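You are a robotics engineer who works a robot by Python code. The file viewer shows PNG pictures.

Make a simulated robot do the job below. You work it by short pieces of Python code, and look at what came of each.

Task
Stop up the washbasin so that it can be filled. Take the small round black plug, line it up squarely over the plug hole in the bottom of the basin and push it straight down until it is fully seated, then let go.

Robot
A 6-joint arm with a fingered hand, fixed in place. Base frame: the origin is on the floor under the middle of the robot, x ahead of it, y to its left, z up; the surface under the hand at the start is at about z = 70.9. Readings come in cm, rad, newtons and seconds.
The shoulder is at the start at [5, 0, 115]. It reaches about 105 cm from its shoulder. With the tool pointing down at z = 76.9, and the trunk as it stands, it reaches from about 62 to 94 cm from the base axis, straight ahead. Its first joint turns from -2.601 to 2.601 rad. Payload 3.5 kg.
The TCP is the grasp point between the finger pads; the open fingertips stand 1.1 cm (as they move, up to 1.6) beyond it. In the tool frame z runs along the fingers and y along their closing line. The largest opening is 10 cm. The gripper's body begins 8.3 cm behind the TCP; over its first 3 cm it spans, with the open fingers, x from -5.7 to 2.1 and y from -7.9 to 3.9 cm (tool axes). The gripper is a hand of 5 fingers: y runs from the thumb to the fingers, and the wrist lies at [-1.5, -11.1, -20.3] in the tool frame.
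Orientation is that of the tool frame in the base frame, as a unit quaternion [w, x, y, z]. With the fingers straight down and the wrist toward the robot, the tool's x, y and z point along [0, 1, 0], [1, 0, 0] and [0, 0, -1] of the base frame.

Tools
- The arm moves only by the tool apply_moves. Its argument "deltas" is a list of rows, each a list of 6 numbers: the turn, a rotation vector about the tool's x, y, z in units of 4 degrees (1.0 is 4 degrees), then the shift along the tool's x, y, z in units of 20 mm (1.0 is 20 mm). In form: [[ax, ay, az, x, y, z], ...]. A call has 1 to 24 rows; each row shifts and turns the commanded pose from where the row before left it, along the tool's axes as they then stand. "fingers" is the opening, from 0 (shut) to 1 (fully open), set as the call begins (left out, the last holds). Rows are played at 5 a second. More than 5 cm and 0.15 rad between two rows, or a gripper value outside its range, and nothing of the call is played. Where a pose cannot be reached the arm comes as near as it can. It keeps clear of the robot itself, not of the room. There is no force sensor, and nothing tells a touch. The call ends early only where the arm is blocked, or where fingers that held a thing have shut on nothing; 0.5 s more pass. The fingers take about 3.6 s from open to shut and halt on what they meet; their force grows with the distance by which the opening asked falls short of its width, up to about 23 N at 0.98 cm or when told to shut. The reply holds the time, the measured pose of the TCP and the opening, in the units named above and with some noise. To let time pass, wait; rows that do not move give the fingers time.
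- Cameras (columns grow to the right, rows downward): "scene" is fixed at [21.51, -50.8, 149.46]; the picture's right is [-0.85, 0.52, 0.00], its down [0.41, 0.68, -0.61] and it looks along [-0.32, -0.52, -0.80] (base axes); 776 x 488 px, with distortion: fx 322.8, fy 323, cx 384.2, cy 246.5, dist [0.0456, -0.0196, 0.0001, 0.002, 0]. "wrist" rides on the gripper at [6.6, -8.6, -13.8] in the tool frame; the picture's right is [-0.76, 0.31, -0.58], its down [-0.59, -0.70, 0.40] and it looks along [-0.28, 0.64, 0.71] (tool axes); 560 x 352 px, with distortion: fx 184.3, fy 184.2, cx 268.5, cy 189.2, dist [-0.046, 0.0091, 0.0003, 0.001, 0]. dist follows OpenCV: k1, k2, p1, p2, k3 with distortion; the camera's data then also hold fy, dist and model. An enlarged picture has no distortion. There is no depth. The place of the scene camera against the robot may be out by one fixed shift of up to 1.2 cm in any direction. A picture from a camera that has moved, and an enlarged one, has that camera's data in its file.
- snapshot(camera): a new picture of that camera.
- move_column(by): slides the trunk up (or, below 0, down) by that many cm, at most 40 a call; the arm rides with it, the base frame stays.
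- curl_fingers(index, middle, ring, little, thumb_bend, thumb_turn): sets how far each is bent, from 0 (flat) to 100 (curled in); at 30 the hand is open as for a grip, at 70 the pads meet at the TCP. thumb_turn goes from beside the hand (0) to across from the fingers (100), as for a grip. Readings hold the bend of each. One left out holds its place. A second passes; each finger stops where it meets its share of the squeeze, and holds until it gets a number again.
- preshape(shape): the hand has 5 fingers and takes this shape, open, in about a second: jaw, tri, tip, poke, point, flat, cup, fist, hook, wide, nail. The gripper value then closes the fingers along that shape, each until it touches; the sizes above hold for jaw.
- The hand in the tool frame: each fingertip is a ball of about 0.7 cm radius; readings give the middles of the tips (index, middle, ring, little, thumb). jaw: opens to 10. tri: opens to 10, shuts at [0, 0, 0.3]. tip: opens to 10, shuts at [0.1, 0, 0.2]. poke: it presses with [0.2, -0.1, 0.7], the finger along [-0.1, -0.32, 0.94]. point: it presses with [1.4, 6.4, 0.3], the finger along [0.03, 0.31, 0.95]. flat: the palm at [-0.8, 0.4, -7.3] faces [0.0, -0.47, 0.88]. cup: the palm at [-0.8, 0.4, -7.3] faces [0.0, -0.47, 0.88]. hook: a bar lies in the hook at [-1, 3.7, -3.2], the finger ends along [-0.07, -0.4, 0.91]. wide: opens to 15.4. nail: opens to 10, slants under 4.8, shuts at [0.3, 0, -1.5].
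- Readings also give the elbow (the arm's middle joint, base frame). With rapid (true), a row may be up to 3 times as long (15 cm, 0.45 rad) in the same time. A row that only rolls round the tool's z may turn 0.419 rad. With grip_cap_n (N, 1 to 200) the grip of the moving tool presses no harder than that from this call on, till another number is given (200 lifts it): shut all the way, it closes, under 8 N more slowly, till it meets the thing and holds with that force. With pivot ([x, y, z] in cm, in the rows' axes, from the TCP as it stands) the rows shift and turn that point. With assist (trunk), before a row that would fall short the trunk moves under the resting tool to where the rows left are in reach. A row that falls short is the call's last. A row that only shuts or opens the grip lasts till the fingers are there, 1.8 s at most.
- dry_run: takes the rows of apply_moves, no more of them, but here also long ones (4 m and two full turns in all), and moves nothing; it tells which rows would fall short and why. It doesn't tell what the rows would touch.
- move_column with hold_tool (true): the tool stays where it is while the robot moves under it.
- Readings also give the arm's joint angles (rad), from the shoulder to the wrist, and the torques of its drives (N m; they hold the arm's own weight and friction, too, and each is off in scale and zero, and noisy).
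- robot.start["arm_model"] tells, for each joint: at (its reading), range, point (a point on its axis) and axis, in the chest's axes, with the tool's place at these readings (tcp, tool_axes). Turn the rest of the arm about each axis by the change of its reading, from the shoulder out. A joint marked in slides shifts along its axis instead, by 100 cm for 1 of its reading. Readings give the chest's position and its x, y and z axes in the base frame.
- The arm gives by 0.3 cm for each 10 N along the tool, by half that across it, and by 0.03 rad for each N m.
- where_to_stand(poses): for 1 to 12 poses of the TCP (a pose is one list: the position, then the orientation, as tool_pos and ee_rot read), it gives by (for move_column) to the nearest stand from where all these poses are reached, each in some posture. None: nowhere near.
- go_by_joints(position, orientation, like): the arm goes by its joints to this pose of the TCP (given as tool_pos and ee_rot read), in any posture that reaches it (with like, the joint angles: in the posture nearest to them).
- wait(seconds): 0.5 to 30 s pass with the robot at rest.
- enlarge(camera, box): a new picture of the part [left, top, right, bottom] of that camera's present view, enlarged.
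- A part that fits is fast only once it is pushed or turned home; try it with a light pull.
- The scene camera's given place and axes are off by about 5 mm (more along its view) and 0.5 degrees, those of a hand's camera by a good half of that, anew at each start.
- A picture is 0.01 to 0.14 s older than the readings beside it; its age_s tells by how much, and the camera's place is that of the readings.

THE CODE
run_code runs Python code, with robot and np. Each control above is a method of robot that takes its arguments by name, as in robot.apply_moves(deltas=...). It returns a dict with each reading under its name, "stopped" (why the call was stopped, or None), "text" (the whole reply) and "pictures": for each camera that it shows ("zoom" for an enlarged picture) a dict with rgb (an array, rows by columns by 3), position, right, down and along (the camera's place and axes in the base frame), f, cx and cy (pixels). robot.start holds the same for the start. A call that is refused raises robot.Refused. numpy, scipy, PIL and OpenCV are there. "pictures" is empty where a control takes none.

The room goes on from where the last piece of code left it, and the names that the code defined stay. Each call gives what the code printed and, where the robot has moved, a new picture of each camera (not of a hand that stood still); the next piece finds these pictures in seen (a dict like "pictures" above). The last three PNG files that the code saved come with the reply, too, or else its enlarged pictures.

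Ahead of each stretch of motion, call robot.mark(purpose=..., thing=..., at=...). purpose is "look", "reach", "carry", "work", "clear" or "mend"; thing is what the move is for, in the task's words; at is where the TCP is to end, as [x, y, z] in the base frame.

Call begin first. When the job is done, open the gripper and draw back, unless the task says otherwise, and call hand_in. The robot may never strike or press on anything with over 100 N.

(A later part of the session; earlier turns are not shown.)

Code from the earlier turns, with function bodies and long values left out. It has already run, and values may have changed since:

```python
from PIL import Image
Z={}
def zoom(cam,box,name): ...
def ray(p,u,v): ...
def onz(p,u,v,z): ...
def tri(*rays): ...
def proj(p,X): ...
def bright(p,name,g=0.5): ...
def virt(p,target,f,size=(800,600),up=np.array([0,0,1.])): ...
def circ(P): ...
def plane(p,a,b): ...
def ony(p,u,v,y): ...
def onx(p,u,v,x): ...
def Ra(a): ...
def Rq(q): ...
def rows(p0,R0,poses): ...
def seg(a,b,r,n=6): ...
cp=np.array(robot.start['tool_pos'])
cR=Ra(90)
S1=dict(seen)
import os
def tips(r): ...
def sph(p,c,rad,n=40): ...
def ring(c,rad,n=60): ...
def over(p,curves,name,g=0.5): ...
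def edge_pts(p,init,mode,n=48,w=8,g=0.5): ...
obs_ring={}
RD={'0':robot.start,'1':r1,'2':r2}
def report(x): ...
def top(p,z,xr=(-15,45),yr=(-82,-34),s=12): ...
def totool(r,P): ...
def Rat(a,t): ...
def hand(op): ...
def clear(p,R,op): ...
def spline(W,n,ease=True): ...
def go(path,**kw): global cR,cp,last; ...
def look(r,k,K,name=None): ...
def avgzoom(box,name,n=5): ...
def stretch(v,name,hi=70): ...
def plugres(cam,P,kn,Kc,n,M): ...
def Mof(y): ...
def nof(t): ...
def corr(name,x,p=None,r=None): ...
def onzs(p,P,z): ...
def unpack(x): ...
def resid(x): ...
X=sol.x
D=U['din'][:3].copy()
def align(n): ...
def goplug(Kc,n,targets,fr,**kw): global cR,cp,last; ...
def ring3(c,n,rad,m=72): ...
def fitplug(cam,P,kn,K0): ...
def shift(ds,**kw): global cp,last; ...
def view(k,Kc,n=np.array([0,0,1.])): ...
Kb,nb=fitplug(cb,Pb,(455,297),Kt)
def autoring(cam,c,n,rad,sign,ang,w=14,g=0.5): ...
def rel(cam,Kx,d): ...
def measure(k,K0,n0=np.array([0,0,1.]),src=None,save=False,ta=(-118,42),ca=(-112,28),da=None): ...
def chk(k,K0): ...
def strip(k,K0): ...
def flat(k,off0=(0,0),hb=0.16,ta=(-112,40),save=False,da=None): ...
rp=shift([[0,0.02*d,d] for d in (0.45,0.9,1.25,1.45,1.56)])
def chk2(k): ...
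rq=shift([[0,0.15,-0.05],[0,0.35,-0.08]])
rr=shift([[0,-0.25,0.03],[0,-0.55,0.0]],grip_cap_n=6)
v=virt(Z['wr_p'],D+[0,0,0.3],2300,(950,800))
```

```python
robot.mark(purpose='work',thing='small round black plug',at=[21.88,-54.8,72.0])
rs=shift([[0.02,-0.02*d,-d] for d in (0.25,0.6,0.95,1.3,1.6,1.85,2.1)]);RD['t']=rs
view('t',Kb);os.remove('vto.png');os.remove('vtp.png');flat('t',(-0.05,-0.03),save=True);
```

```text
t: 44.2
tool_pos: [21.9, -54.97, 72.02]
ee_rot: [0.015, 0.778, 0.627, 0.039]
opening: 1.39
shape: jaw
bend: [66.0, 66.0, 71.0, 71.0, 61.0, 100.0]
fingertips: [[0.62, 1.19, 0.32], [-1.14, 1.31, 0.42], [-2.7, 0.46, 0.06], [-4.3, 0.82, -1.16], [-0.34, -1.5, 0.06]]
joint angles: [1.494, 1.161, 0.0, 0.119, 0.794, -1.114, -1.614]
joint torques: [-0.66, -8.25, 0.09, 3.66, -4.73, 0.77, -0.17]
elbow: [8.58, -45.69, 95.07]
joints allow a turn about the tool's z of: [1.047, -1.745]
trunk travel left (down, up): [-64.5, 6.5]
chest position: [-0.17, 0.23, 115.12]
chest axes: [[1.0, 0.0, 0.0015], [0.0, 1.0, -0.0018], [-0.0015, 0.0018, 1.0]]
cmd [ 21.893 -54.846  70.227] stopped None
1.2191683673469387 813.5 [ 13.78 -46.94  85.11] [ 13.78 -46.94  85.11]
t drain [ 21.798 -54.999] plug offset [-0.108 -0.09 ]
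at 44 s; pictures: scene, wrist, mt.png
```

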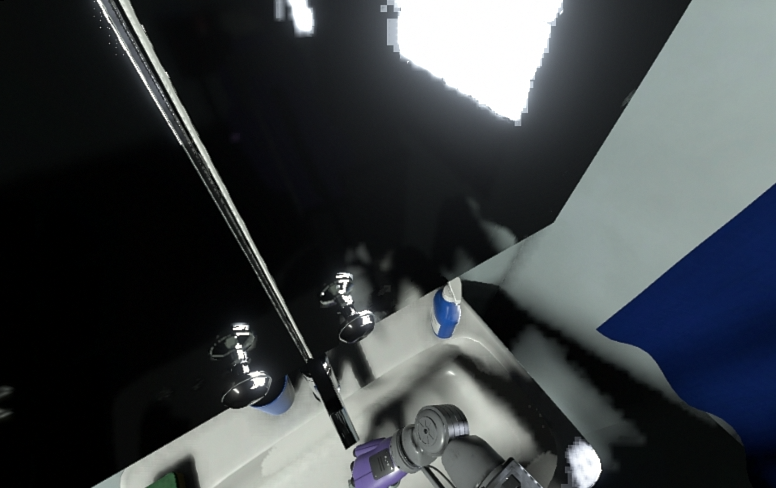

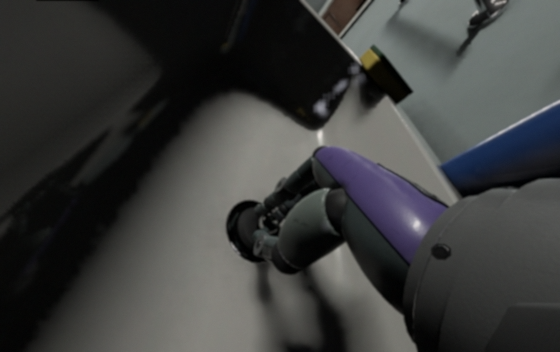

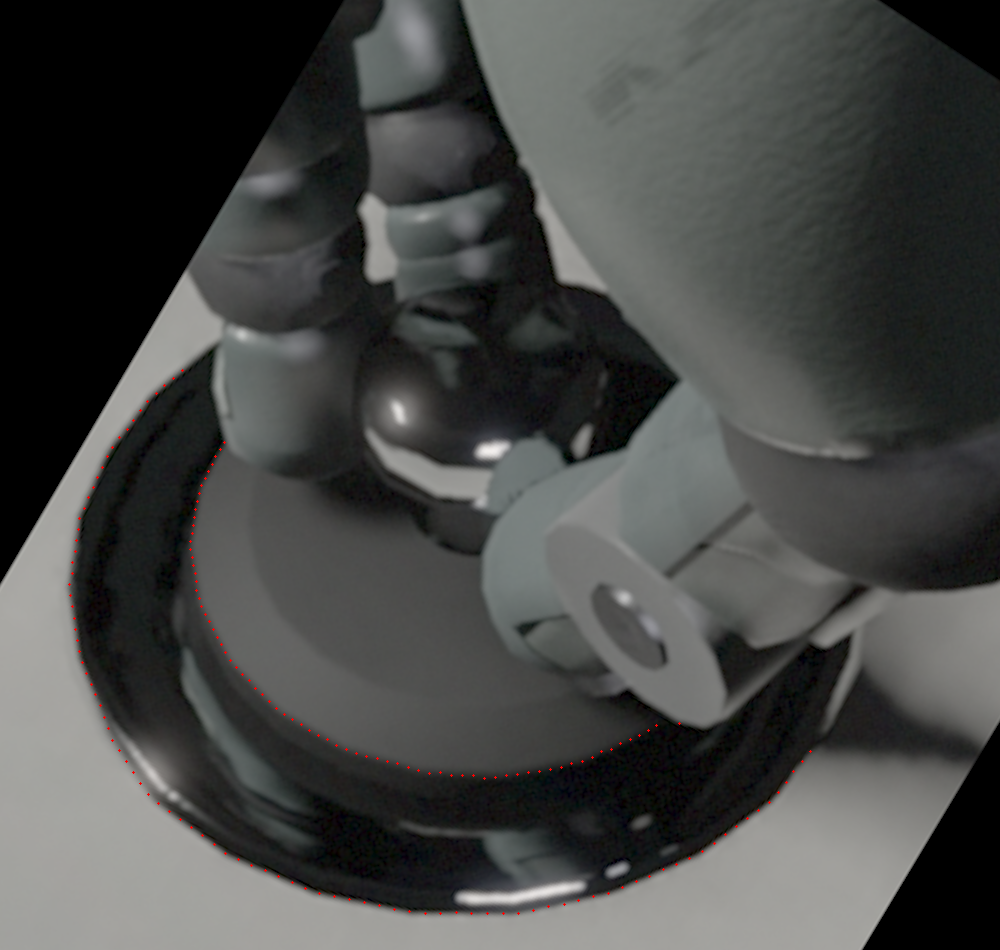

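```python
robot.mark(purpose='clear',thing='small round black plug',at=[21.9,-54.8,72.25])
ru=shift([[0.0,0.02*d,d] for d in (0.5,1.1,1.6,1.9,2.02)]);RD['u']=ru
view('u',Kb);os.remove('vuo.png');os.remove('vup.png');flat('u',(-0.05,-0.03),save=True);
```

```text
t: 45.4
tool_pos: [22.02, -54.9, 72.32]
ee_rot: [0.009, 0.778, 0.627, 0.041]
opening: 1.02
shape: jaw
bend: [67.0, 66.0, 71.0, 71.0, 65.0, 100.0]
fingertips: [[0.57, 1.08, 0.36], [-1.06, 1.15, 0.62], [-2.7, 0.46, 0.06], [-4.3, 0.82, -1.16], [-0.09, -1.58, 0.25]]
joint angles: [1.492, 1.169, 0.0, 0.115, 0.785, -1.124, -1.597]
joint torques: [-0.72, 13.98, -0.05, -7.21, 0.96, -0.27, 0.0]
elbow: [8.54, -45.35, 95.58]
joints allow a turn about the tool's z of: [1.047, -1.745]
trunk travel left (down, up): [-64.5, 6.5]
chest position: [-0.05, -0.17, 114.96]
chest axes: [[1.0, 0.0, 0.0004], [0.0, 1.0, 0.0007], [-0.0004, -0.0007, 1.0]]
cmd [ 21.893 -54.805  72.247] stopped None
3.3513673469387757 813.5 [ 13.81 -47.13  85.69] [ 13.81 -47.13  85.69]
u drain [ 21.795 -55.132] plug offset [-0.05  -0.025]
at 45 s; pictures: scene, wrist, mu.png
```

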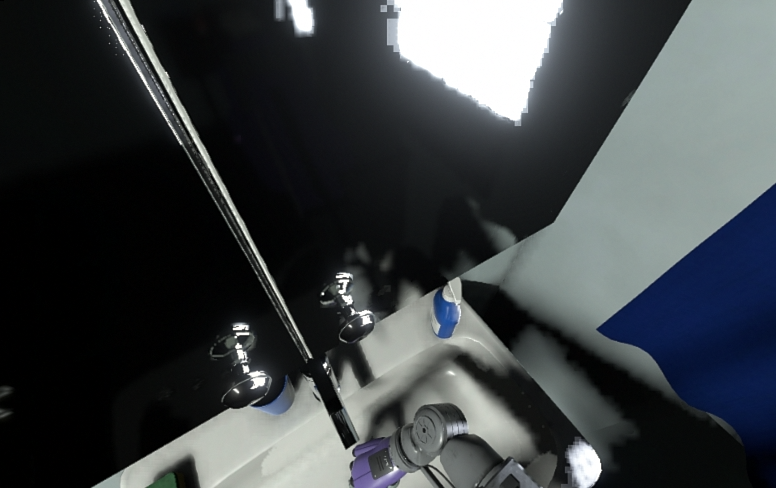

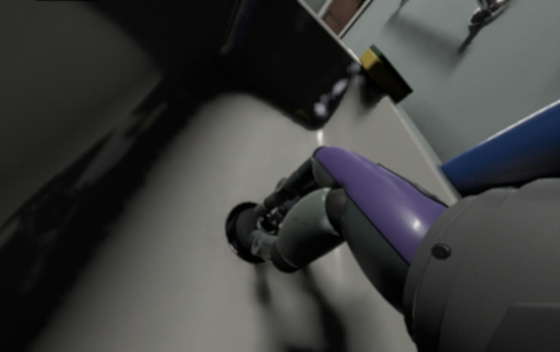

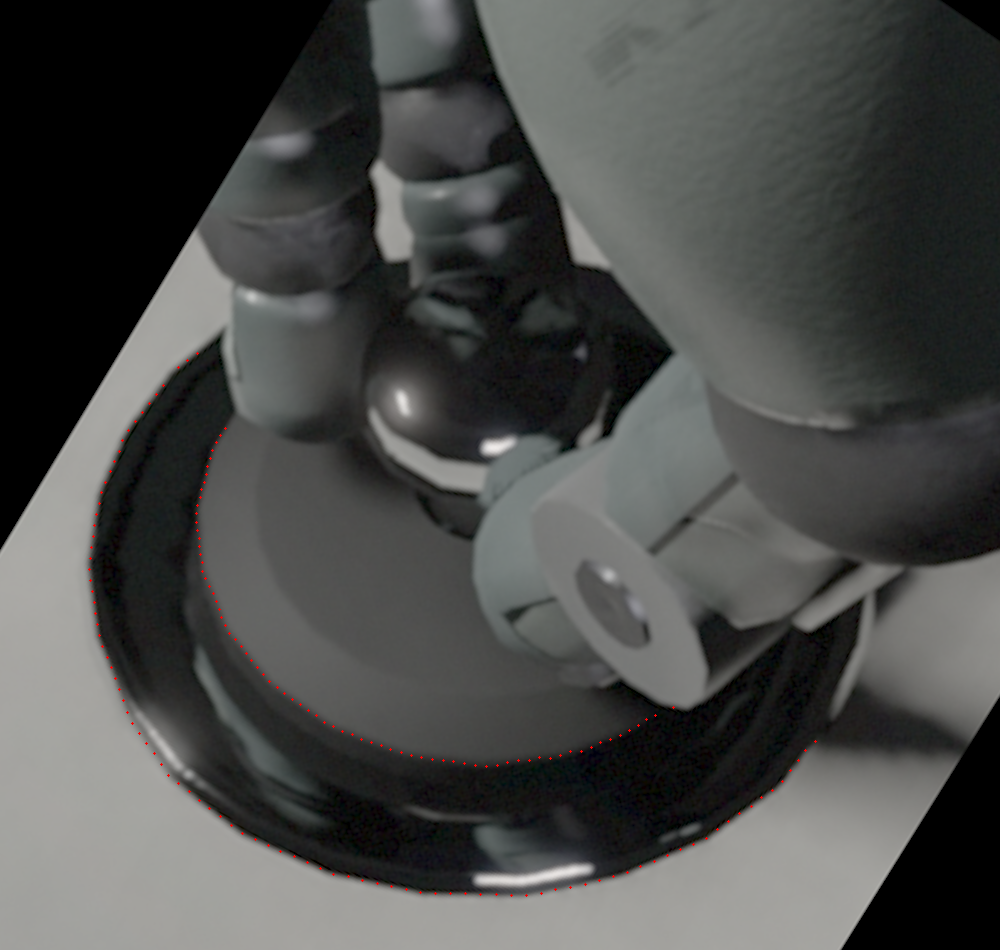

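```python
W=np.array([[*cp,0,0],[cp[0],cp[1],75.0,0,0],[18.5,-54.2,78.0,0,0],[13.5,-54.0,82.0,0,0],[11.0,-54.0,87.0,0,0]])
P=spline(W,11)[:,:3]
pts=[cp+[0,0,0.03],cp+[0,0,0.08],cp+[0,0,0.14],cp+[0,0,0.2],cp+[0,0,0.3]]+list(P)
cl=[clear(p,cR,5.0)[0] for p in pts];print(cl)
dr=robot.dry_run(deltas=rows(cp,cR,[(p,cR) for p in pts]))['text'];print(dr)
if min(c[0] for c in cl)>1.2 and 'every row is in reach' in dr:
    robot.mark(purpose='clear',thing='small round black plug',at=[11.0,-54.0,87.0])
    rv=shift([p-cp for p in pts],fingers=0.5,grip_cap_n=200);RD['v']=rv
    p=zoom('scene',[345,450,400,488],'sv_drain');bright(p,'sv_drain',0.45)
    u,w=proj(corr('wv',X,p=robot.snapshot(camera='wrist')['pictures']['wrist']),D+[0,0,0.8])[0];print(u,w)
    p=avgzoom([int(u-32),int(w-32),int(u+32),int(w+32)],'wv_p');v=virt(p,D+[0,0,0.6],3500,(900,800));Z['vvp']=v;stretch(v,'vvp',60)
```

```text
[(4.0, 'palm', 'spout'), (3.9, 'palm', 'spout'), (3.9, 'palm', 'spout'), (3.8, 'palm', 'spout'), (3.8, 'palm', 'spout'), (3.2, 'palm', 'spout'), (2.1, 'palm', 'spout'), (1.4, 'palm', 'spout'), (1.4, 'palm', 'spout'), (2.2, 'fing', 'spout'), (3.1, 'fing', 'spout'), (4.0, 'fing', 'spout'), (4.3, 'fing', 'spout'), (4.3, 'fing', 'spout'), (4.7, 'fing', 'spout'), (5.0, 'fing', 'spout')]
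every row is in reach
fingertips at the last pose, as now bent (base frame): [[12.2, -53.7, 86.8], [11.8, -55.4, 86.5], [10.9, -56.8, 86.8], [10.7, -58.5, 88.0], [9.4, -53.8, 86.6]]
t: 50.3
tool_pos: [10.99, -54.18, 87.0]
ee_rot: [0.009, 0.778, 0.627, 0.041]
opening: 5.26
shape: jaw
bend: [49.0, 50.0, 51.0, 50.0, 50.0, 100.0]
fingertips: [[0.56, 3.25, 0.36], [-1.14, 3.21, 0.37], [-2.68, 3.24, -0.05], [-4.21, 3.44, -1.27], [-0.08, -3.32, 0.35]]
joint angles: [1.693, 1.415, 0.0, 0.07, 0.721, -1.435, -1.569]
joint torques: [-0.05, 13.86, 0.26, -3.01, 1.06, -0.14, 0.03]
elbow: [-0.49, -43.83, 108.09]
joints allow a turn about the tool's z of: [0.524, -1.047]
trunk travel left (down, up): [-64.5, 6.5]
chest position: [-0.08, -0.16, 114.98]
chest axes: [[1.0, 0.0, 0.0007], [0.0, 1.0, 0.0006], [-0.0007, -0.0006, 1.0]]
cmd [ 11. -54.  87.] stopped None
sv_drain (487, 776, 3) {'position': array([ 21.51, -50.8 , 149.46]), 'right': array([-0.854,  0.52 ,  0.   ]), 'down': array([ 0.414,  0.679, -0.606]), 'along': array([-0.316, -0.518, -0.795]), 'f': 4317.1, 'cx': 545.2, 'cy': -2679.8, 'age_s': 0.025}
230.55473306011822 202.43169002504462
5.1824251700680275 997.9 [  2.91 -46.3  100.31] [  2.91 -46.3  100.31]
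at 50 s; pictures: scene, wrist, sv_drain.png, vvp.png
```

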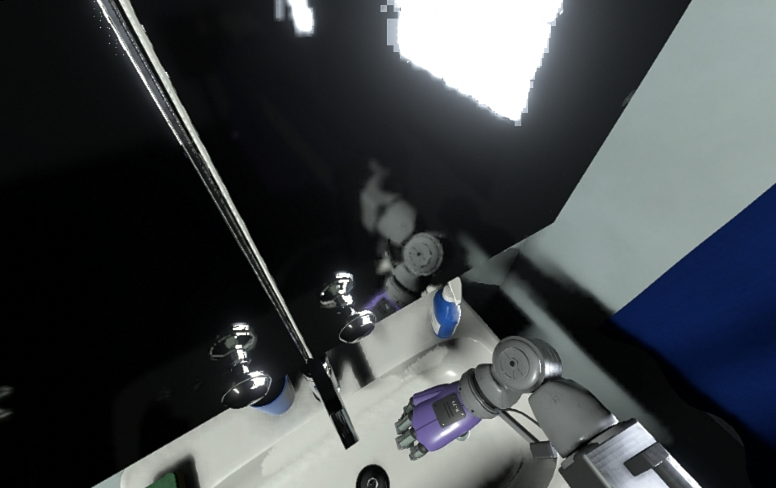

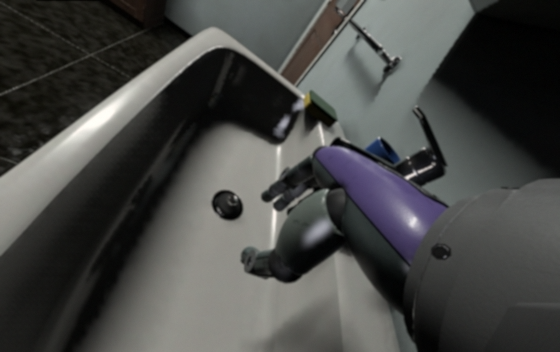

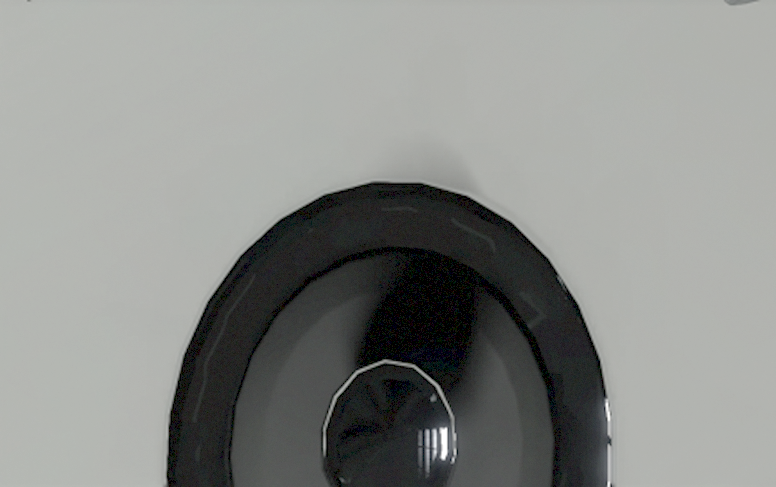

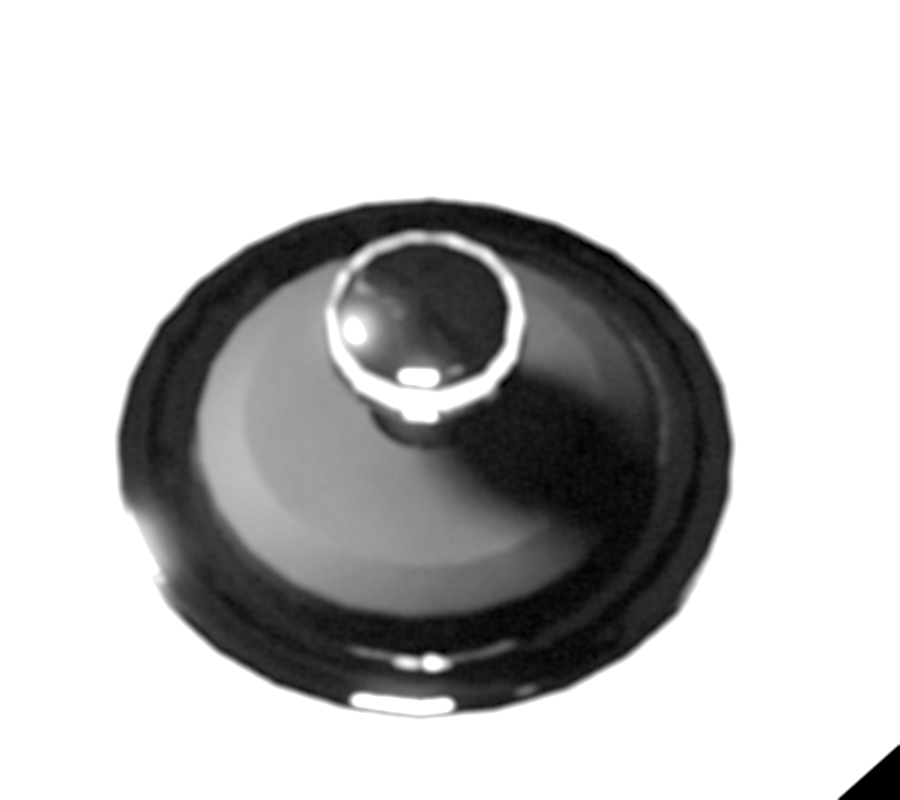

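```python
cs=corr('sv_drain',X);cw=corr('vvp',X)
ds_=circ(onzs(cs,obs_ring['dout']['s1_drain'],70.3));print('drain',ds_)
pt=circ(onzs(cs,[(232,460),(240,385),(272,320),(325,272),(390,252),(455,268),(510,322),(545,395),(554,460)],70.77));print('plug rim',pt,pt[:2]-ds_[:2])
kn=circ(onzs(cs,[(322,445),(331,402),(357,371),(388,360),(420,369),(445,396),(457,440),(450,482),(329,482)],72.5));print('knob',kn,kn[:2]-ds_[:2])
dw_=circ(onzs(cw,[(117,445),(130,380),(190,290),(300,221),(430,198),(555,223),(660,292),(722,382),(733,448),(712,555),(625,657),(495,709),(420,717),(280,686),(215,645)],70.3))
for z in (70.6,70.7,70.8,70.9): q=circ(onzs(cw,[(330,258),(265,295),(215,350),(196,420),(203,480),(245,550),(320,598),(420,617),(510,602),(575,568),(525,260),(585,296),(630,348)],z));print(z,q[:2]-dw_[:2],q[2:])
for z in (72.3,72.5,72.7): print(z,onz(cw,426,322,z)[:2]-dw_[:2])
a=S1['scene']['rgb'][260:,100:520];b=seen['scene']['rgb'][260:,100:520]
Image.fromarray(np.vstack([a,b])).resize((840,912),Image.LANCZOS).save('cmp.png')
```

```text
drain [ 21.85  -55.07    3.284   0.012]
plug rim [ 21.833 -55.04    2.366   0.026] [-0.017  0.03 ]
knob [ 21.812 -55.028   0.976   0.007] [-0.039  0.042]
70.6 [ 0.082 -0.013] [2.389 0.01 ]
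70.7 [0.019 0.016] [2.381 0.01 ]
70.8 [-0.045  0.044] [2.373 0.01 ]
70.9 [-0.108  0.073] [2.365 0.01 ]
72.3 [ 0.112 -0.064]
72.5 [-0.022 -0.003]
72.7 [-0.156  0.057]
at 50 s; pictures: cmp.png
```

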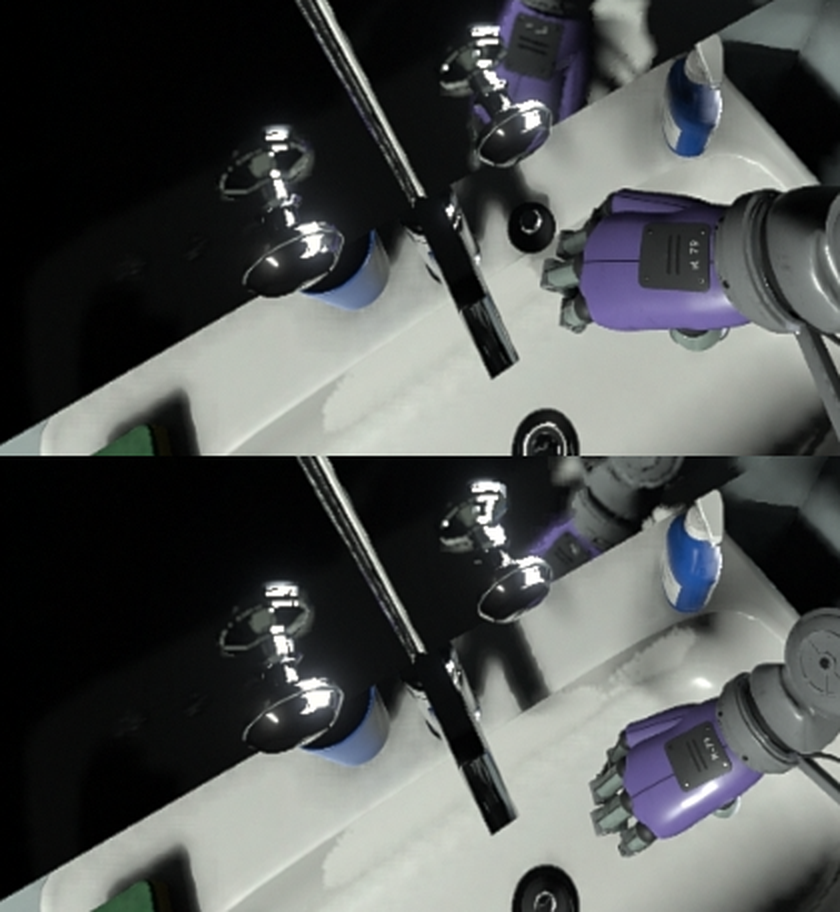

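Request:
hand_in()

```text
Handed in.
```

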